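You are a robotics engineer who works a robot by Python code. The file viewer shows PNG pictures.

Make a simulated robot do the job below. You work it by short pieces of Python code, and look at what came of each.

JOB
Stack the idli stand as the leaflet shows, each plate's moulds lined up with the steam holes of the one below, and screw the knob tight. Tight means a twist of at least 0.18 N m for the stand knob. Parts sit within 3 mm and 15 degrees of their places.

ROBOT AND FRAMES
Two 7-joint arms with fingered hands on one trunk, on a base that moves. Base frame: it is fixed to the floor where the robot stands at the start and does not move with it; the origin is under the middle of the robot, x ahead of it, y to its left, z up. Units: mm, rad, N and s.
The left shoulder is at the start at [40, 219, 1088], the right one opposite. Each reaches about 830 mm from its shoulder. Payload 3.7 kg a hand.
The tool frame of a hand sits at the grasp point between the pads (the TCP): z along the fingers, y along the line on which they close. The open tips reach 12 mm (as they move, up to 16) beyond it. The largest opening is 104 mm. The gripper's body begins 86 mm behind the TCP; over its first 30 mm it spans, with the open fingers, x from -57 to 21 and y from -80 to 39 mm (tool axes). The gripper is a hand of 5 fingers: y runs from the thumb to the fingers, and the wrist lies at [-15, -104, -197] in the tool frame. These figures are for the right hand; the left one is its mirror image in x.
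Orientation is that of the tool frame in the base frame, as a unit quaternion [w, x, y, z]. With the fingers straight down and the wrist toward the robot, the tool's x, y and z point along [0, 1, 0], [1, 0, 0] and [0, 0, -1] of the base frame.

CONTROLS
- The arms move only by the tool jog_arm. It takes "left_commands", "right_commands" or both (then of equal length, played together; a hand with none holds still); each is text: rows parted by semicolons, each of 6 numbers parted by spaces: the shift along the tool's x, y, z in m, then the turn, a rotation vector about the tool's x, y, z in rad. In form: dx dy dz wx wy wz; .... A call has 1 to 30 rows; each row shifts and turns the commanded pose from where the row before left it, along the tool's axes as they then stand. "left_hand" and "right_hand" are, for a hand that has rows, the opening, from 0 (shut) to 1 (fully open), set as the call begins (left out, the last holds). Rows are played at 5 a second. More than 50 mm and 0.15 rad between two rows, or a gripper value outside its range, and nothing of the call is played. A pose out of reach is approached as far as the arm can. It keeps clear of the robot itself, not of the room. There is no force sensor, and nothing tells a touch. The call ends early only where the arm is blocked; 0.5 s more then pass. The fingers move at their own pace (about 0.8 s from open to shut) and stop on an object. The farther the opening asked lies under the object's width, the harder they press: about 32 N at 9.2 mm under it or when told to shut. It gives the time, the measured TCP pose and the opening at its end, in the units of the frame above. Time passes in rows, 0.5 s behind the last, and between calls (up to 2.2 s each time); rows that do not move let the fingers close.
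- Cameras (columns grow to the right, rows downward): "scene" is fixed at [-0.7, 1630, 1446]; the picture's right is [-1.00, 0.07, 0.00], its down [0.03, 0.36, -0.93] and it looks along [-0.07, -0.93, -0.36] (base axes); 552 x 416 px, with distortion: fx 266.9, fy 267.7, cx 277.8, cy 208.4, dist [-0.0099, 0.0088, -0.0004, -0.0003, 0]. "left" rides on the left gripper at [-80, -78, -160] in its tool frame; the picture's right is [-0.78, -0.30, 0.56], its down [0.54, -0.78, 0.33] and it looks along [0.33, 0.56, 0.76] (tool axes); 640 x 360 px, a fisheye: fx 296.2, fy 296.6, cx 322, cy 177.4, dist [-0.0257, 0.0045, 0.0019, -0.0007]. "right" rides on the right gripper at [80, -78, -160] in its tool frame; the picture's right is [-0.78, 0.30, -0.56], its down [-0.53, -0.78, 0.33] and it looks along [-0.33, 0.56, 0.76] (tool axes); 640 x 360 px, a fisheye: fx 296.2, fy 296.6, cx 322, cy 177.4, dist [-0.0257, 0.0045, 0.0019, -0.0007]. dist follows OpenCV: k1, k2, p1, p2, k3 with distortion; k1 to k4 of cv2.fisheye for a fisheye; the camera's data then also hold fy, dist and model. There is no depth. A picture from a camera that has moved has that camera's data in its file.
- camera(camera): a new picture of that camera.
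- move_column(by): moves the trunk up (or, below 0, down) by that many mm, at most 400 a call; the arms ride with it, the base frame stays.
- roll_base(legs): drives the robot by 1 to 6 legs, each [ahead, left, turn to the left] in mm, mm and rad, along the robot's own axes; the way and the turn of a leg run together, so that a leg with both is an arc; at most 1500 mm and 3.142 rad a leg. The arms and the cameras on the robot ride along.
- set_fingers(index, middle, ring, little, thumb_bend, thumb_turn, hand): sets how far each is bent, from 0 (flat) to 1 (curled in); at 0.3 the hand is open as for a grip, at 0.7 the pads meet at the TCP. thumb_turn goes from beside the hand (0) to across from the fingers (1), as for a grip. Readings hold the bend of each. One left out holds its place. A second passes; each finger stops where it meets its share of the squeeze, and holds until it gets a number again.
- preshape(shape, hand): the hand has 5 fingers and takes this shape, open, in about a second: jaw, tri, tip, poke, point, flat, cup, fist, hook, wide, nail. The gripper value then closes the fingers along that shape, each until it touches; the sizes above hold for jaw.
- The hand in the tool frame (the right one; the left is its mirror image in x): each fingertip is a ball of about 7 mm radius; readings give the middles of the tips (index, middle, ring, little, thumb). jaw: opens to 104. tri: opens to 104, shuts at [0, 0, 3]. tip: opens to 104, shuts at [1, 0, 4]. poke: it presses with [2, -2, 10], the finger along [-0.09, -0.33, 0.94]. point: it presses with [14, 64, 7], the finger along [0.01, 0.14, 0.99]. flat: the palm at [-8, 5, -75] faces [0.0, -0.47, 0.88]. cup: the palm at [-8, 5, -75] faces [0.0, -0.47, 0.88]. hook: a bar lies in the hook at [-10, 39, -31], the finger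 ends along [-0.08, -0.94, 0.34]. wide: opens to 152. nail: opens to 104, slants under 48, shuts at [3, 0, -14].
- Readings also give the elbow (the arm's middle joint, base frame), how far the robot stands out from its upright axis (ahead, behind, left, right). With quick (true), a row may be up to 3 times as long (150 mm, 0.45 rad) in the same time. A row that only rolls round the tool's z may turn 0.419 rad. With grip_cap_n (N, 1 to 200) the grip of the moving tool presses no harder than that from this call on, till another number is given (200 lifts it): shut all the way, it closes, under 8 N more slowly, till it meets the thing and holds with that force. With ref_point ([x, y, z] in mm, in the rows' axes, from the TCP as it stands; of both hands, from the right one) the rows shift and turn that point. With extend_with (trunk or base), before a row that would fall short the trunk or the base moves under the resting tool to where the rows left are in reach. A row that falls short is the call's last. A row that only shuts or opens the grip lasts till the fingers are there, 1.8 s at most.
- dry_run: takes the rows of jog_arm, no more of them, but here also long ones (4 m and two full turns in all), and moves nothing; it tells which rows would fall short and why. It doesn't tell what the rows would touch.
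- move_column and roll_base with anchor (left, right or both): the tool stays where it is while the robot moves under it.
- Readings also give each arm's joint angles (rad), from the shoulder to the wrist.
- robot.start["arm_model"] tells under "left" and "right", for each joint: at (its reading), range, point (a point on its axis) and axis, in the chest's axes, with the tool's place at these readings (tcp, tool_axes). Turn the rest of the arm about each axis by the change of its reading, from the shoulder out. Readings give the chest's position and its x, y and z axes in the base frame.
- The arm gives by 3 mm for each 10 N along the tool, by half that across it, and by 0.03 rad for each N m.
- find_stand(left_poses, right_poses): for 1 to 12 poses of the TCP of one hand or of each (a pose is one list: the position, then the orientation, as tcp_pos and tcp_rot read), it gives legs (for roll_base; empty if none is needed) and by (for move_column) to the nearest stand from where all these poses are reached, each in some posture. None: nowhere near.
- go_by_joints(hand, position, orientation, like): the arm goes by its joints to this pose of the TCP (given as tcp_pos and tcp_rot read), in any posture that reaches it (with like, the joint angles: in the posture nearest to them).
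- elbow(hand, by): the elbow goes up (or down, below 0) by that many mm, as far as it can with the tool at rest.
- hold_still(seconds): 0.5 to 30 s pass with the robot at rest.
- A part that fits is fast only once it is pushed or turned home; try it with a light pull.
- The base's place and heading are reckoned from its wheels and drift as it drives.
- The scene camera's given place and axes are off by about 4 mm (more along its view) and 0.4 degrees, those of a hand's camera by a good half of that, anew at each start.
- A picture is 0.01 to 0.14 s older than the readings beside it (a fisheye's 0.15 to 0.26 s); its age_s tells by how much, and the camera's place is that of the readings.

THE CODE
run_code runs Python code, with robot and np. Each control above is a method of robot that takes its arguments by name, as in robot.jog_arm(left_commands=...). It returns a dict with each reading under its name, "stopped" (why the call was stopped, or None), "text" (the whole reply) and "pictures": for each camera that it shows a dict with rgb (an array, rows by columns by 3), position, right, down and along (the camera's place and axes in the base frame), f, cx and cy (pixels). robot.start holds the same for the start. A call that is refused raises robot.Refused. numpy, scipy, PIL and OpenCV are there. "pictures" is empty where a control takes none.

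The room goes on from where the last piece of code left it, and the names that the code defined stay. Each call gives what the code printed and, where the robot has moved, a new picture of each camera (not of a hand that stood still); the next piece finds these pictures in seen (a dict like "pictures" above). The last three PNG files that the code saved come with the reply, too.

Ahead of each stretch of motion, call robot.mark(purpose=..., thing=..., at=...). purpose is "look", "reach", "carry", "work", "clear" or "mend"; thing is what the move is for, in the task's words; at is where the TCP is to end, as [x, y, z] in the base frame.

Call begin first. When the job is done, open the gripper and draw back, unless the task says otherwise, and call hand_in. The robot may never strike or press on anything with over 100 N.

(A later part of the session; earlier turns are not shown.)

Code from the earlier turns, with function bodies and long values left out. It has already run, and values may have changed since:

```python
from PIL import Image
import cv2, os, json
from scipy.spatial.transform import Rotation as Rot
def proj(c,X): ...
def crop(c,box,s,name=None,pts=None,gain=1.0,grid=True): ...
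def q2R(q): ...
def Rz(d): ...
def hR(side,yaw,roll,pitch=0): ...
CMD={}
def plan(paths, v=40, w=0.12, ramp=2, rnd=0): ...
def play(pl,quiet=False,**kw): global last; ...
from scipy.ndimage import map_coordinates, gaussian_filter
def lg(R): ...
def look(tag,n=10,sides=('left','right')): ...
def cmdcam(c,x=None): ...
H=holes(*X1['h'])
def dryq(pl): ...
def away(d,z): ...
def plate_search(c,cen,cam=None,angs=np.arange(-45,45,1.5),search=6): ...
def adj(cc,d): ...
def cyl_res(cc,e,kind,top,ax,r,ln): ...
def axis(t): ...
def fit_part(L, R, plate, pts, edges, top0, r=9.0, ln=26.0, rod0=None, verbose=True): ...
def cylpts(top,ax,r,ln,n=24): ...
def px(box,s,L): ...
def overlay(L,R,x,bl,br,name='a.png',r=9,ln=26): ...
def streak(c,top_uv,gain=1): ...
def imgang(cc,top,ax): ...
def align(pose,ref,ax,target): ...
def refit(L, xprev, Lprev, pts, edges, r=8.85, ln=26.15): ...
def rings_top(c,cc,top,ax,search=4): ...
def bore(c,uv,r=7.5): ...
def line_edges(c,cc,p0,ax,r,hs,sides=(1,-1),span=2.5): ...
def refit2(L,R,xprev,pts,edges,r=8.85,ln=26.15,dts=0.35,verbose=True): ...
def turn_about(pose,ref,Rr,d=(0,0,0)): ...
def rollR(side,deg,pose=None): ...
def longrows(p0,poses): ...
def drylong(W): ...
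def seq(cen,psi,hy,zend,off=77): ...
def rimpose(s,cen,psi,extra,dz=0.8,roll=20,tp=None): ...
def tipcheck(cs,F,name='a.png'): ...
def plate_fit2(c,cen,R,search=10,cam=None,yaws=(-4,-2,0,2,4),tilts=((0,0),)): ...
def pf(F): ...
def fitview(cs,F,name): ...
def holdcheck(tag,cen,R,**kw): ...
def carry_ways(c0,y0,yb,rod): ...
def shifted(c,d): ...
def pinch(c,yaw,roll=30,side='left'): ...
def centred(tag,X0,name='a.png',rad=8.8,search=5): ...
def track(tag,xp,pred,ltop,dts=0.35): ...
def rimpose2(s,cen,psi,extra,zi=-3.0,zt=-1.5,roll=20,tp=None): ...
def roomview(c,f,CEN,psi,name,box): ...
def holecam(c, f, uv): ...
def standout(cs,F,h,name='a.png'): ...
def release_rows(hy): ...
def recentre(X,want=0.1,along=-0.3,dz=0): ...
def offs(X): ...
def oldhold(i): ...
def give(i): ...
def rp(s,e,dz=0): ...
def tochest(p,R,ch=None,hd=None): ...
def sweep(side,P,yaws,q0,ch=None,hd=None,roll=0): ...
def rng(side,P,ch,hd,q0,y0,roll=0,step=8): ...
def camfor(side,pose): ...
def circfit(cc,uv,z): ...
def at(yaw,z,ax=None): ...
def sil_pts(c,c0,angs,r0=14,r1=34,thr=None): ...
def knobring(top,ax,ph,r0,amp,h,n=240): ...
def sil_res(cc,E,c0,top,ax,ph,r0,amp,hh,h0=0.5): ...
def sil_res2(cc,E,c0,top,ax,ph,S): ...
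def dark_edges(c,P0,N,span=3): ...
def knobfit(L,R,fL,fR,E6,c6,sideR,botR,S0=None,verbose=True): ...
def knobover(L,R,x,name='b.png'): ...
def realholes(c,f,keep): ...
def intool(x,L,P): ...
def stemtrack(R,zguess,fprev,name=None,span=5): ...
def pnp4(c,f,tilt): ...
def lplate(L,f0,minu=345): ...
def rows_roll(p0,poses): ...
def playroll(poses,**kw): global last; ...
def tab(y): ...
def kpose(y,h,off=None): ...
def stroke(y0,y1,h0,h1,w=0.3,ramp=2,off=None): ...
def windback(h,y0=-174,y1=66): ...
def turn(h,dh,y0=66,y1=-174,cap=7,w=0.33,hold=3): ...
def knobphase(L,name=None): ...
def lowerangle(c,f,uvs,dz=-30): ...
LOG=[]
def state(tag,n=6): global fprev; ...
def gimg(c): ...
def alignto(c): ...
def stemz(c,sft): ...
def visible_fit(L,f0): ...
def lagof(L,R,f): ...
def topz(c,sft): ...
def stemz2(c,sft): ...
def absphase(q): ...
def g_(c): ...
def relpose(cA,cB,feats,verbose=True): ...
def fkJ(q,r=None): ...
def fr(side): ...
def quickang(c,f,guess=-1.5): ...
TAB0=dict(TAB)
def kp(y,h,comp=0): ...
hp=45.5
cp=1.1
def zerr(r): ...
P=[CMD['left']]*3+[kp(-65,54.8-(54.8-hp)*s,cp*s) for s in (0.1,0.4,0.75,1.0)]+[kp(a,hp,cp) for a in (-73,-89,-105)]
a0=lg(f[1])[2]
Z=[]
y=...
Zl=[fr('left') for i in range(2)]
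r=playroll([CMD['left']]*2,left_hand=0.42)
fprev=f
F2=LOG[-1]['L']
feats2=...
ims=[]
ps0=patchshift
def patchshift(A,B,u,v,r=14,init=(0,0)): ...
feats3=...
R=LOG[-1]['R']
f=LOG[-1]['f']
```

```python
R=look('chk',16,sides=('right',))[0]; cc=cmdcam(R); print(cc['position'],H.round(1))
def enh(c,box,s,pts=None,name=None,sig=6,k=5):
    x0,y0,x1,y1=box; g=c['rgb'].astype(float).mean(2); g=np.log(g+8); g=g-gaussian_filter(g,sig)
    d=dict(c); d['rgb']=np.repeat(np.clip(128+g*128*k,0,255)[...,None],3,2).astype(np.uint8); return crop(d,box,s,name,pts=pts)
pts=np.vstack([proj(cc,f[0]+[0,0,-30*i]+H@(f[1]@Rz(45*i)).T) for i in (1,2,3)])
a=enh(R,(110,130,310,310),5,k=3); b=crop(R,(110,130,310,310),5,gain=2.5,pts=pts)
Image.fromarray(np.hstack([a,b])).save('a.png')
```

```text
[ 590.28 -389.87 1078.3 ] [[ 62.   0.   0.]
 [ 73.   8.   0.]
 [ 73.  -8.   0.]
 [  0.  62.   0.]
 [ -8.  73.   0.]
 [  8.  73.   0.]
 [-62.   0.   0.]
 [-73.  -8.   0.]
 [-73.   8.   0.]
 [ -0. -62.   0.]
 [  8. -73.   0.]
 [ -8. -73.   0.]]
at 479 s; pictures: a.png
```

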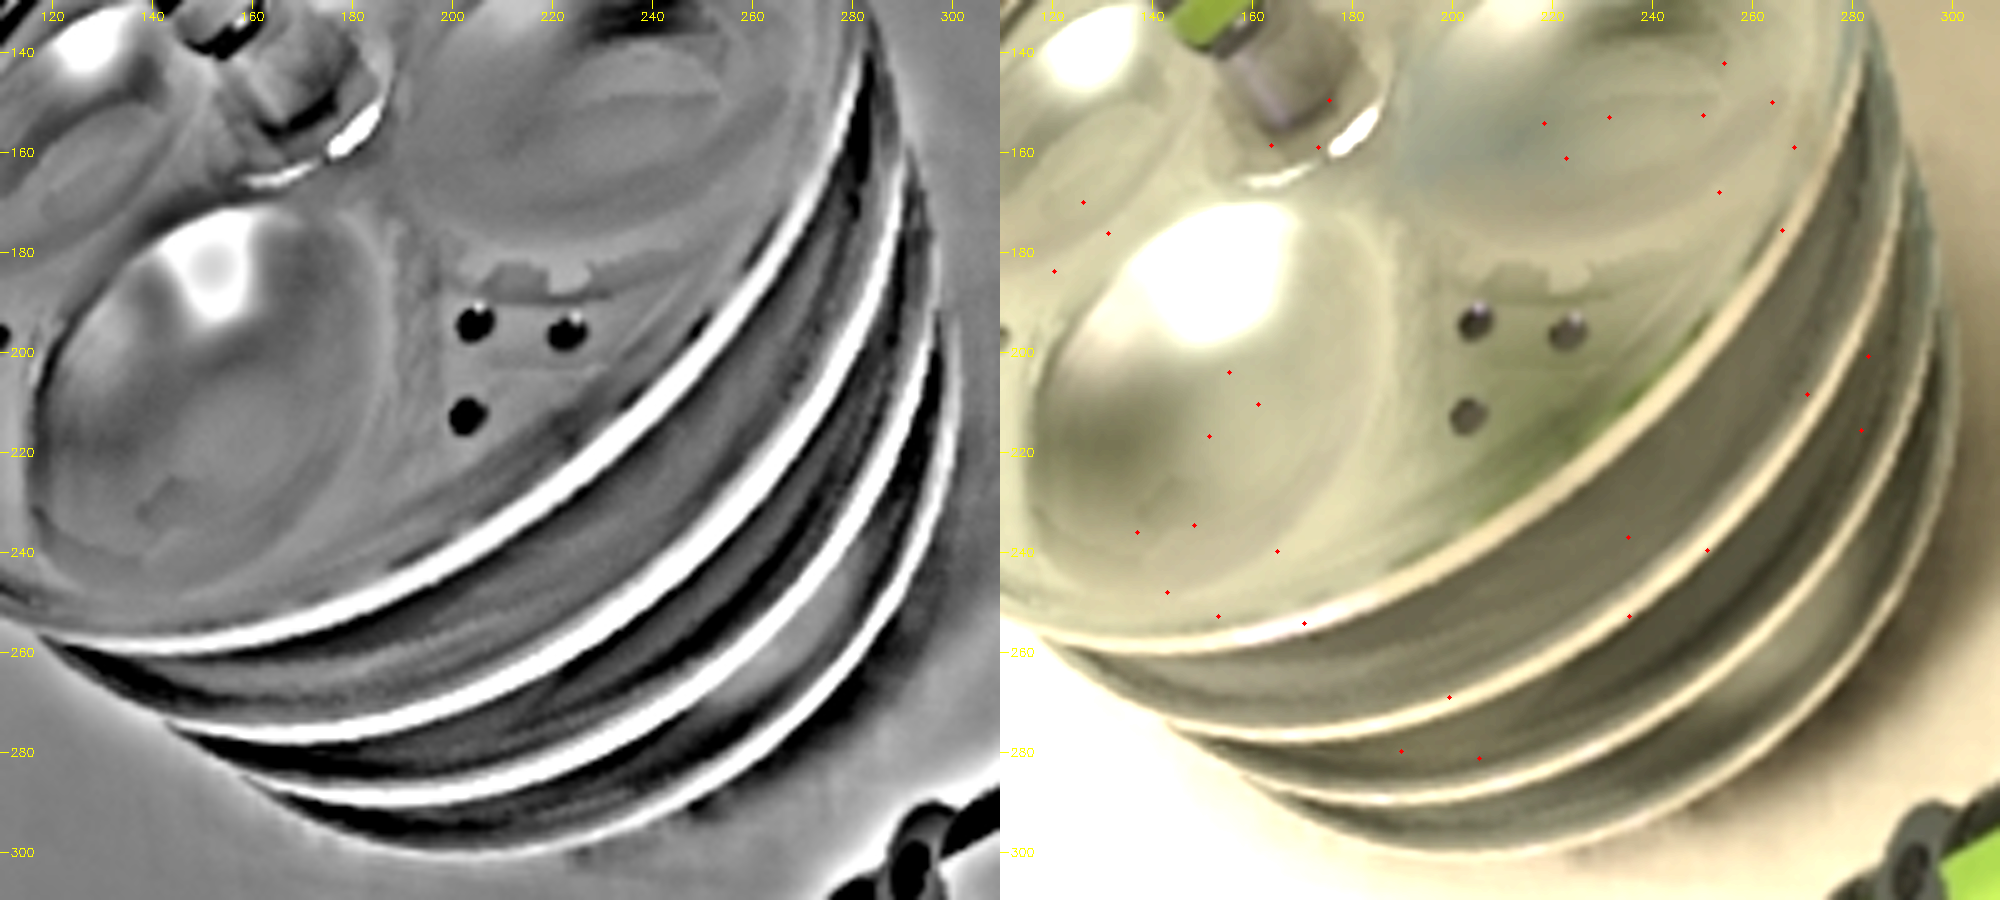

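```python
pl_,Rl=CMD['left']; pr_,Rr=CMD['right']
Lw=[(pl_+[0,0,55],Rl),(np.array([640.,-170,1080]),hR('left',-75,0))]
Rw=[(pr_+[-45,-5,3],Rr),(np.array([520.,-390,910]),Rr)]
PL=plan({'left':Lw,'right':Rw},v=32,w=0.14,ramp=2,rnd=2)
print(len(PL['left']),[p[0].round(0) for p in PL['left'][:6]])
t=dryq(PL); print(t)
if 'every row is in reach' in t and 'short' not in t:
    robot.mark(purpose='clear',thing='stand knob',at=[640,-170,1080])
    r=play(PL,left_hand=0.9,grip_cap_n=200)
```

```text
13 [array([ 771., -316.,  997.]), array([ 769., -314., 1015.]), array([ 764., -308., 1031.]), array([ 753., -296., 1042.]), array([ 740., -281., 1048.]), array([ 725., -265., 1053.])]
every row is in reach
left cmd [ 640. -170. 1080.] read-cmd [-0.1 -1.2  3. ] w 92.4 q [2.019, 1.372, -1.705, 2.485, 1.363, -1.258, 0.897]
right cmd [ 520. -390.  910.] read-cmd [-1.1 -0.3 -0.3] w 95.9 q [1.312, 0.654, -1.737, 1.714, -1.911, 0.361, -2.075]
clock 484.5 chest [257.8, 15.1, 1207.4]
at 485 s; pictures: scene, right, left
```

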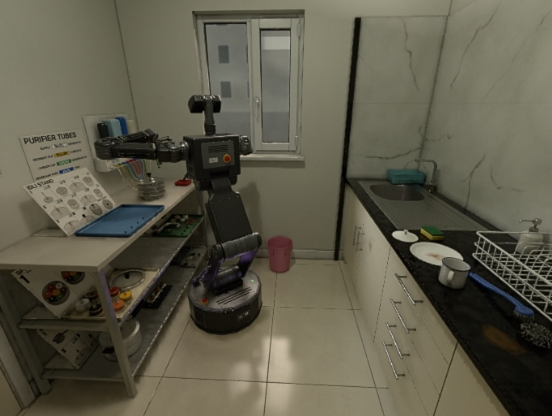

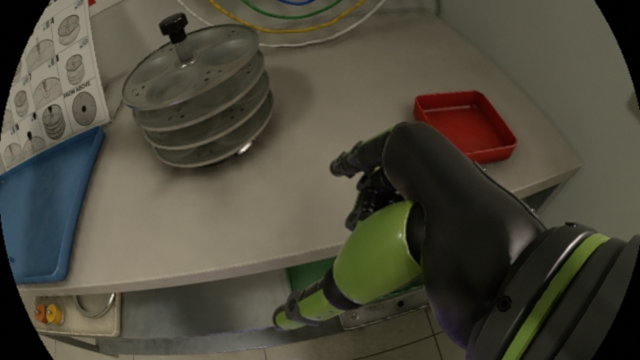

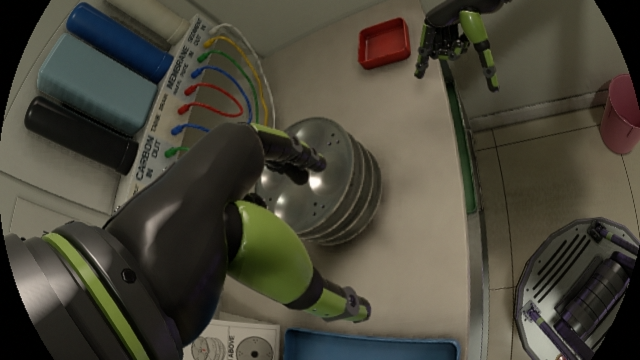

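```python
L,R=look('end',20); cc=cmdcam(R)
fe=plate_fit2(R,f[0],f[1],search=6,yaws=(0,)); fe=pnp4(R,fe,[0.1,-0.4]); print(fe[0],lg(fe[1]),fe[2],len(fe[3]))
pts=np.vstack([proj(cc,fe[0]+[0,0,-30*i]+H@(fe[1]@Rz(45*i)).T) for i in (0,1,2,3)])
box=(115,5,285,175)
a=enh(R,box,6,k=3,sig=4); b=crop(R,box,6,gain=2.0,pts=pts)
Image.fromarray(np.hstack([a,b])).save('a.png')
crop(R,box,7,'b.png',gain=2.0)
box=(250,105,395,255)
a=enh(L,box,6,k=3,sig=4); b=crop(L,box,6,gain=1.8)
Image.fromarray(np.hstack([a,b])).save('c.png')
```

```text
[ 770.52 -319.33  939.86] [  0.32  -0.3  -66.35] 0.2638475865113766 10
at 487 s; pictures: b.png, c.png
```

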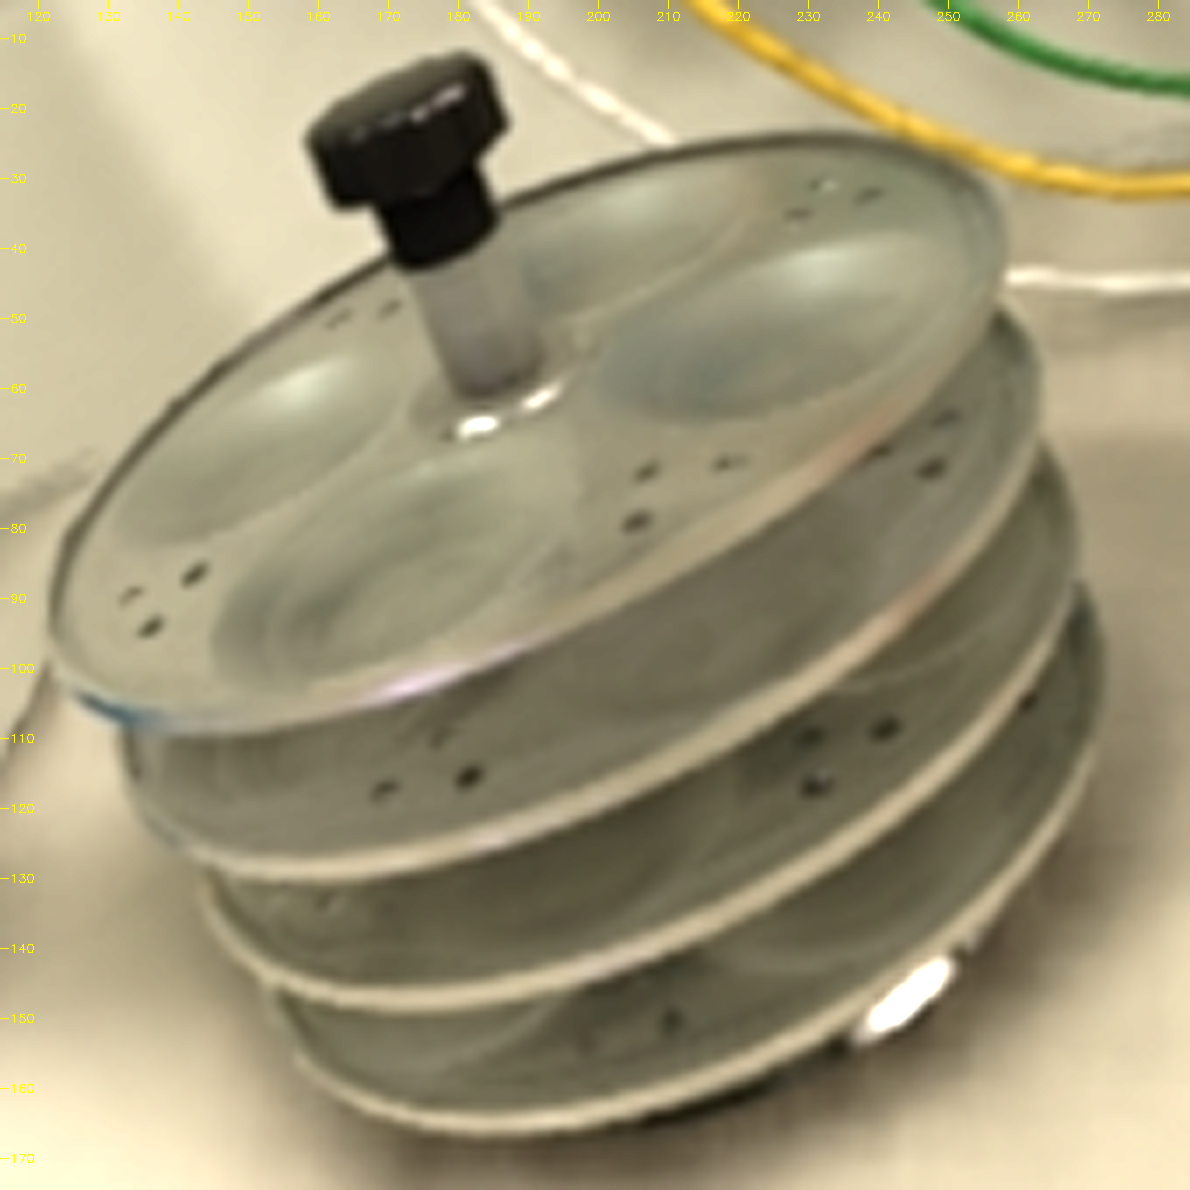

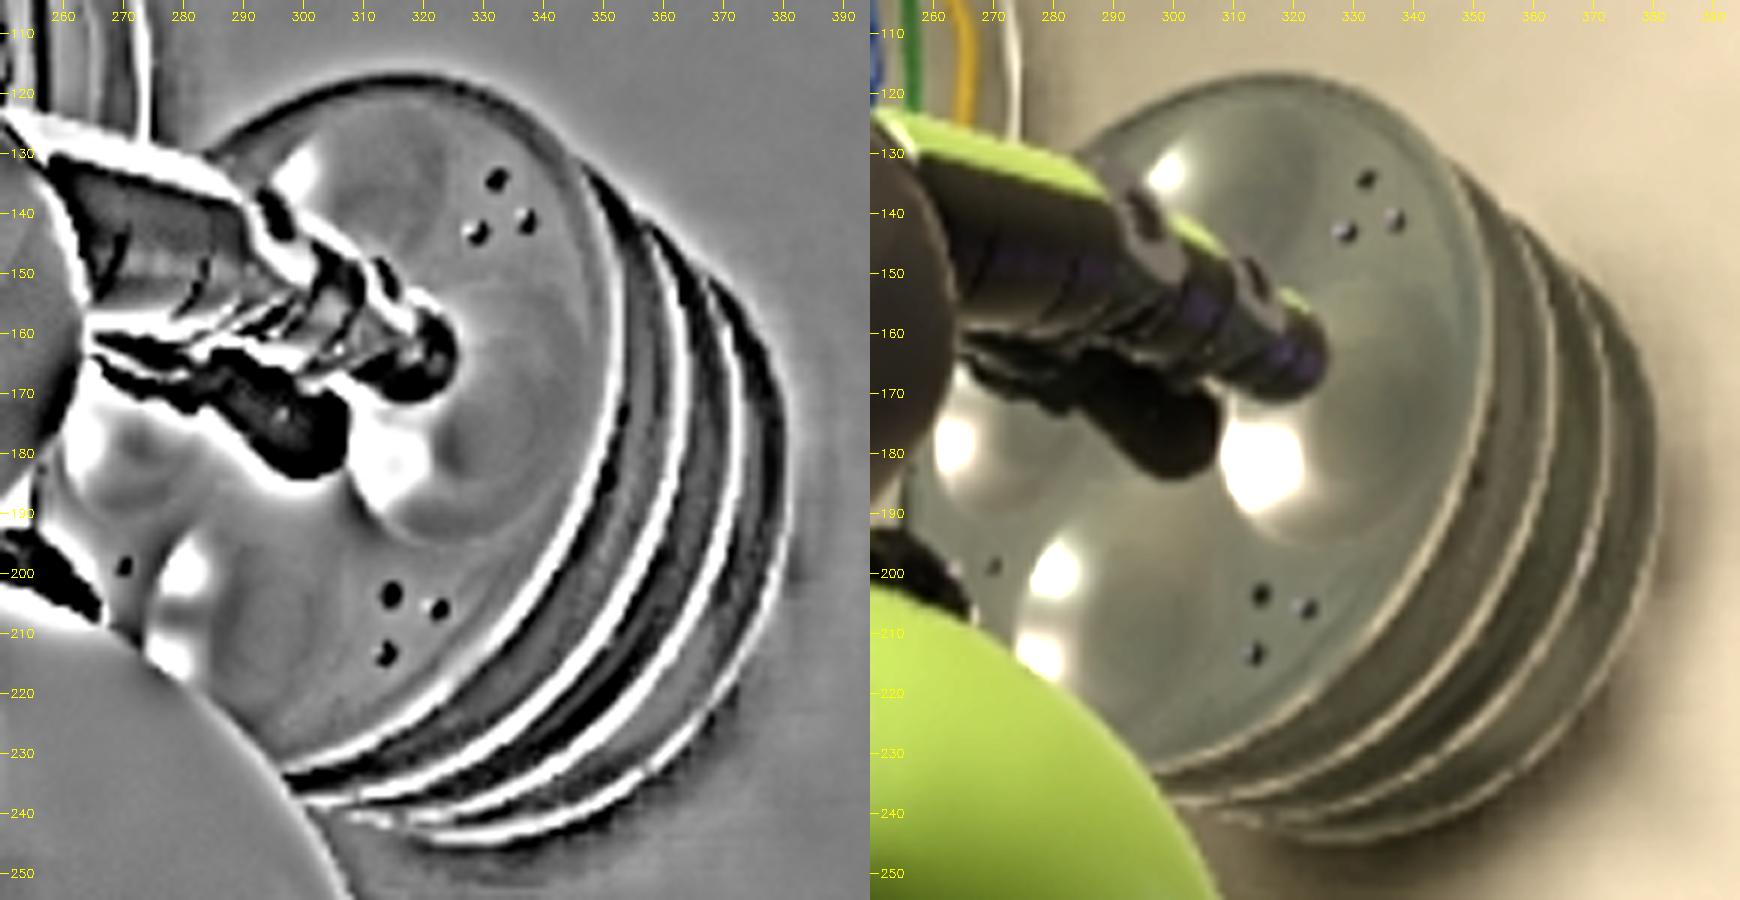

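```python
def cv_(P): return [(x/7+114.5,y/7+4.5) for x,y in P]
for i,P in enumerate([[(648,471),(727,463),(637,522),(194,574),(131,595),(151,627)],[(437,738),(384,791),(469,776),(880,451),(932,468),(948,416)],[(810,737),(885,728),(817,787)],[(673,1020),(586,1043),(1028,702)]]):
    rr,an=lowerangle(R,fe,cv_(P),-30*i); print('plate',4-i,rr,an,(an%90).round(1))
crop(R,(0,0,130,190),5,'a.png',gain=1.5)
```

```text
plate 4 [61.7 73.1 74.4 62.4 73.5 73.8] [-156.5 -149.9 -162.7  114.2  107.4  120.5] [23.5 30.1 17.3 24.2 17.4 30.5]
plate 3 [61.9 73.5 73.8 62.2 73.5 73.5] [ 158.7  154.3  166.8 -109.  -115.8 -102.4] [68.7 64.3 76.8 71.  64.2 77.6]
plate 2 [62.2 73.4 74.1] [-147.8 -141.5 -154. ] [32.2 38.5 26. ]
plate 1 [74.1 74.4 74.8] [ 176.2  163.5 -107.9] [86.2 73.5 72.1]
at 487 s; pictures: a.png
```

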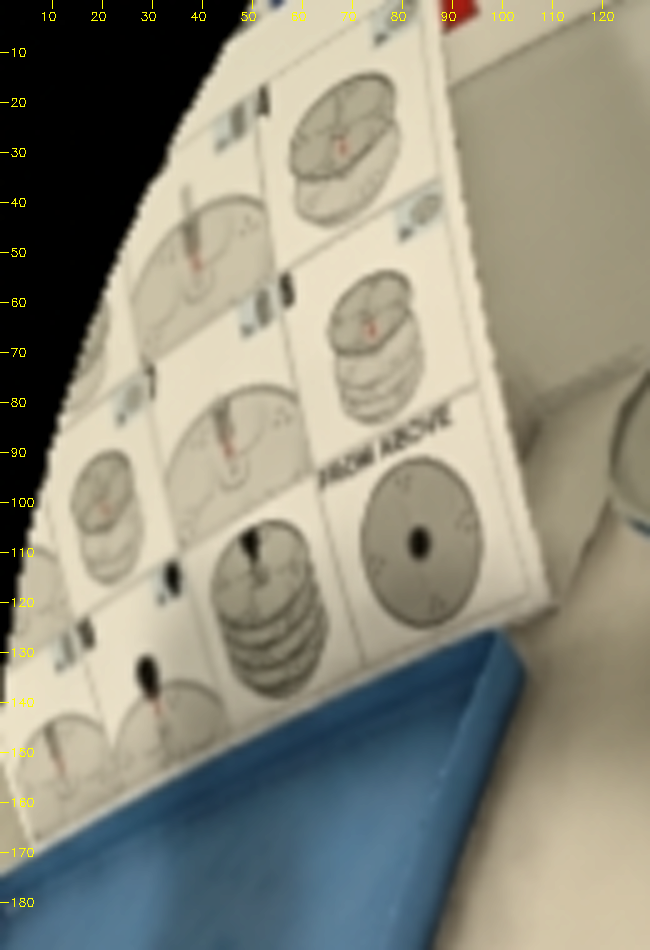

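Request:
hand_in()

```text
Handed in.
```

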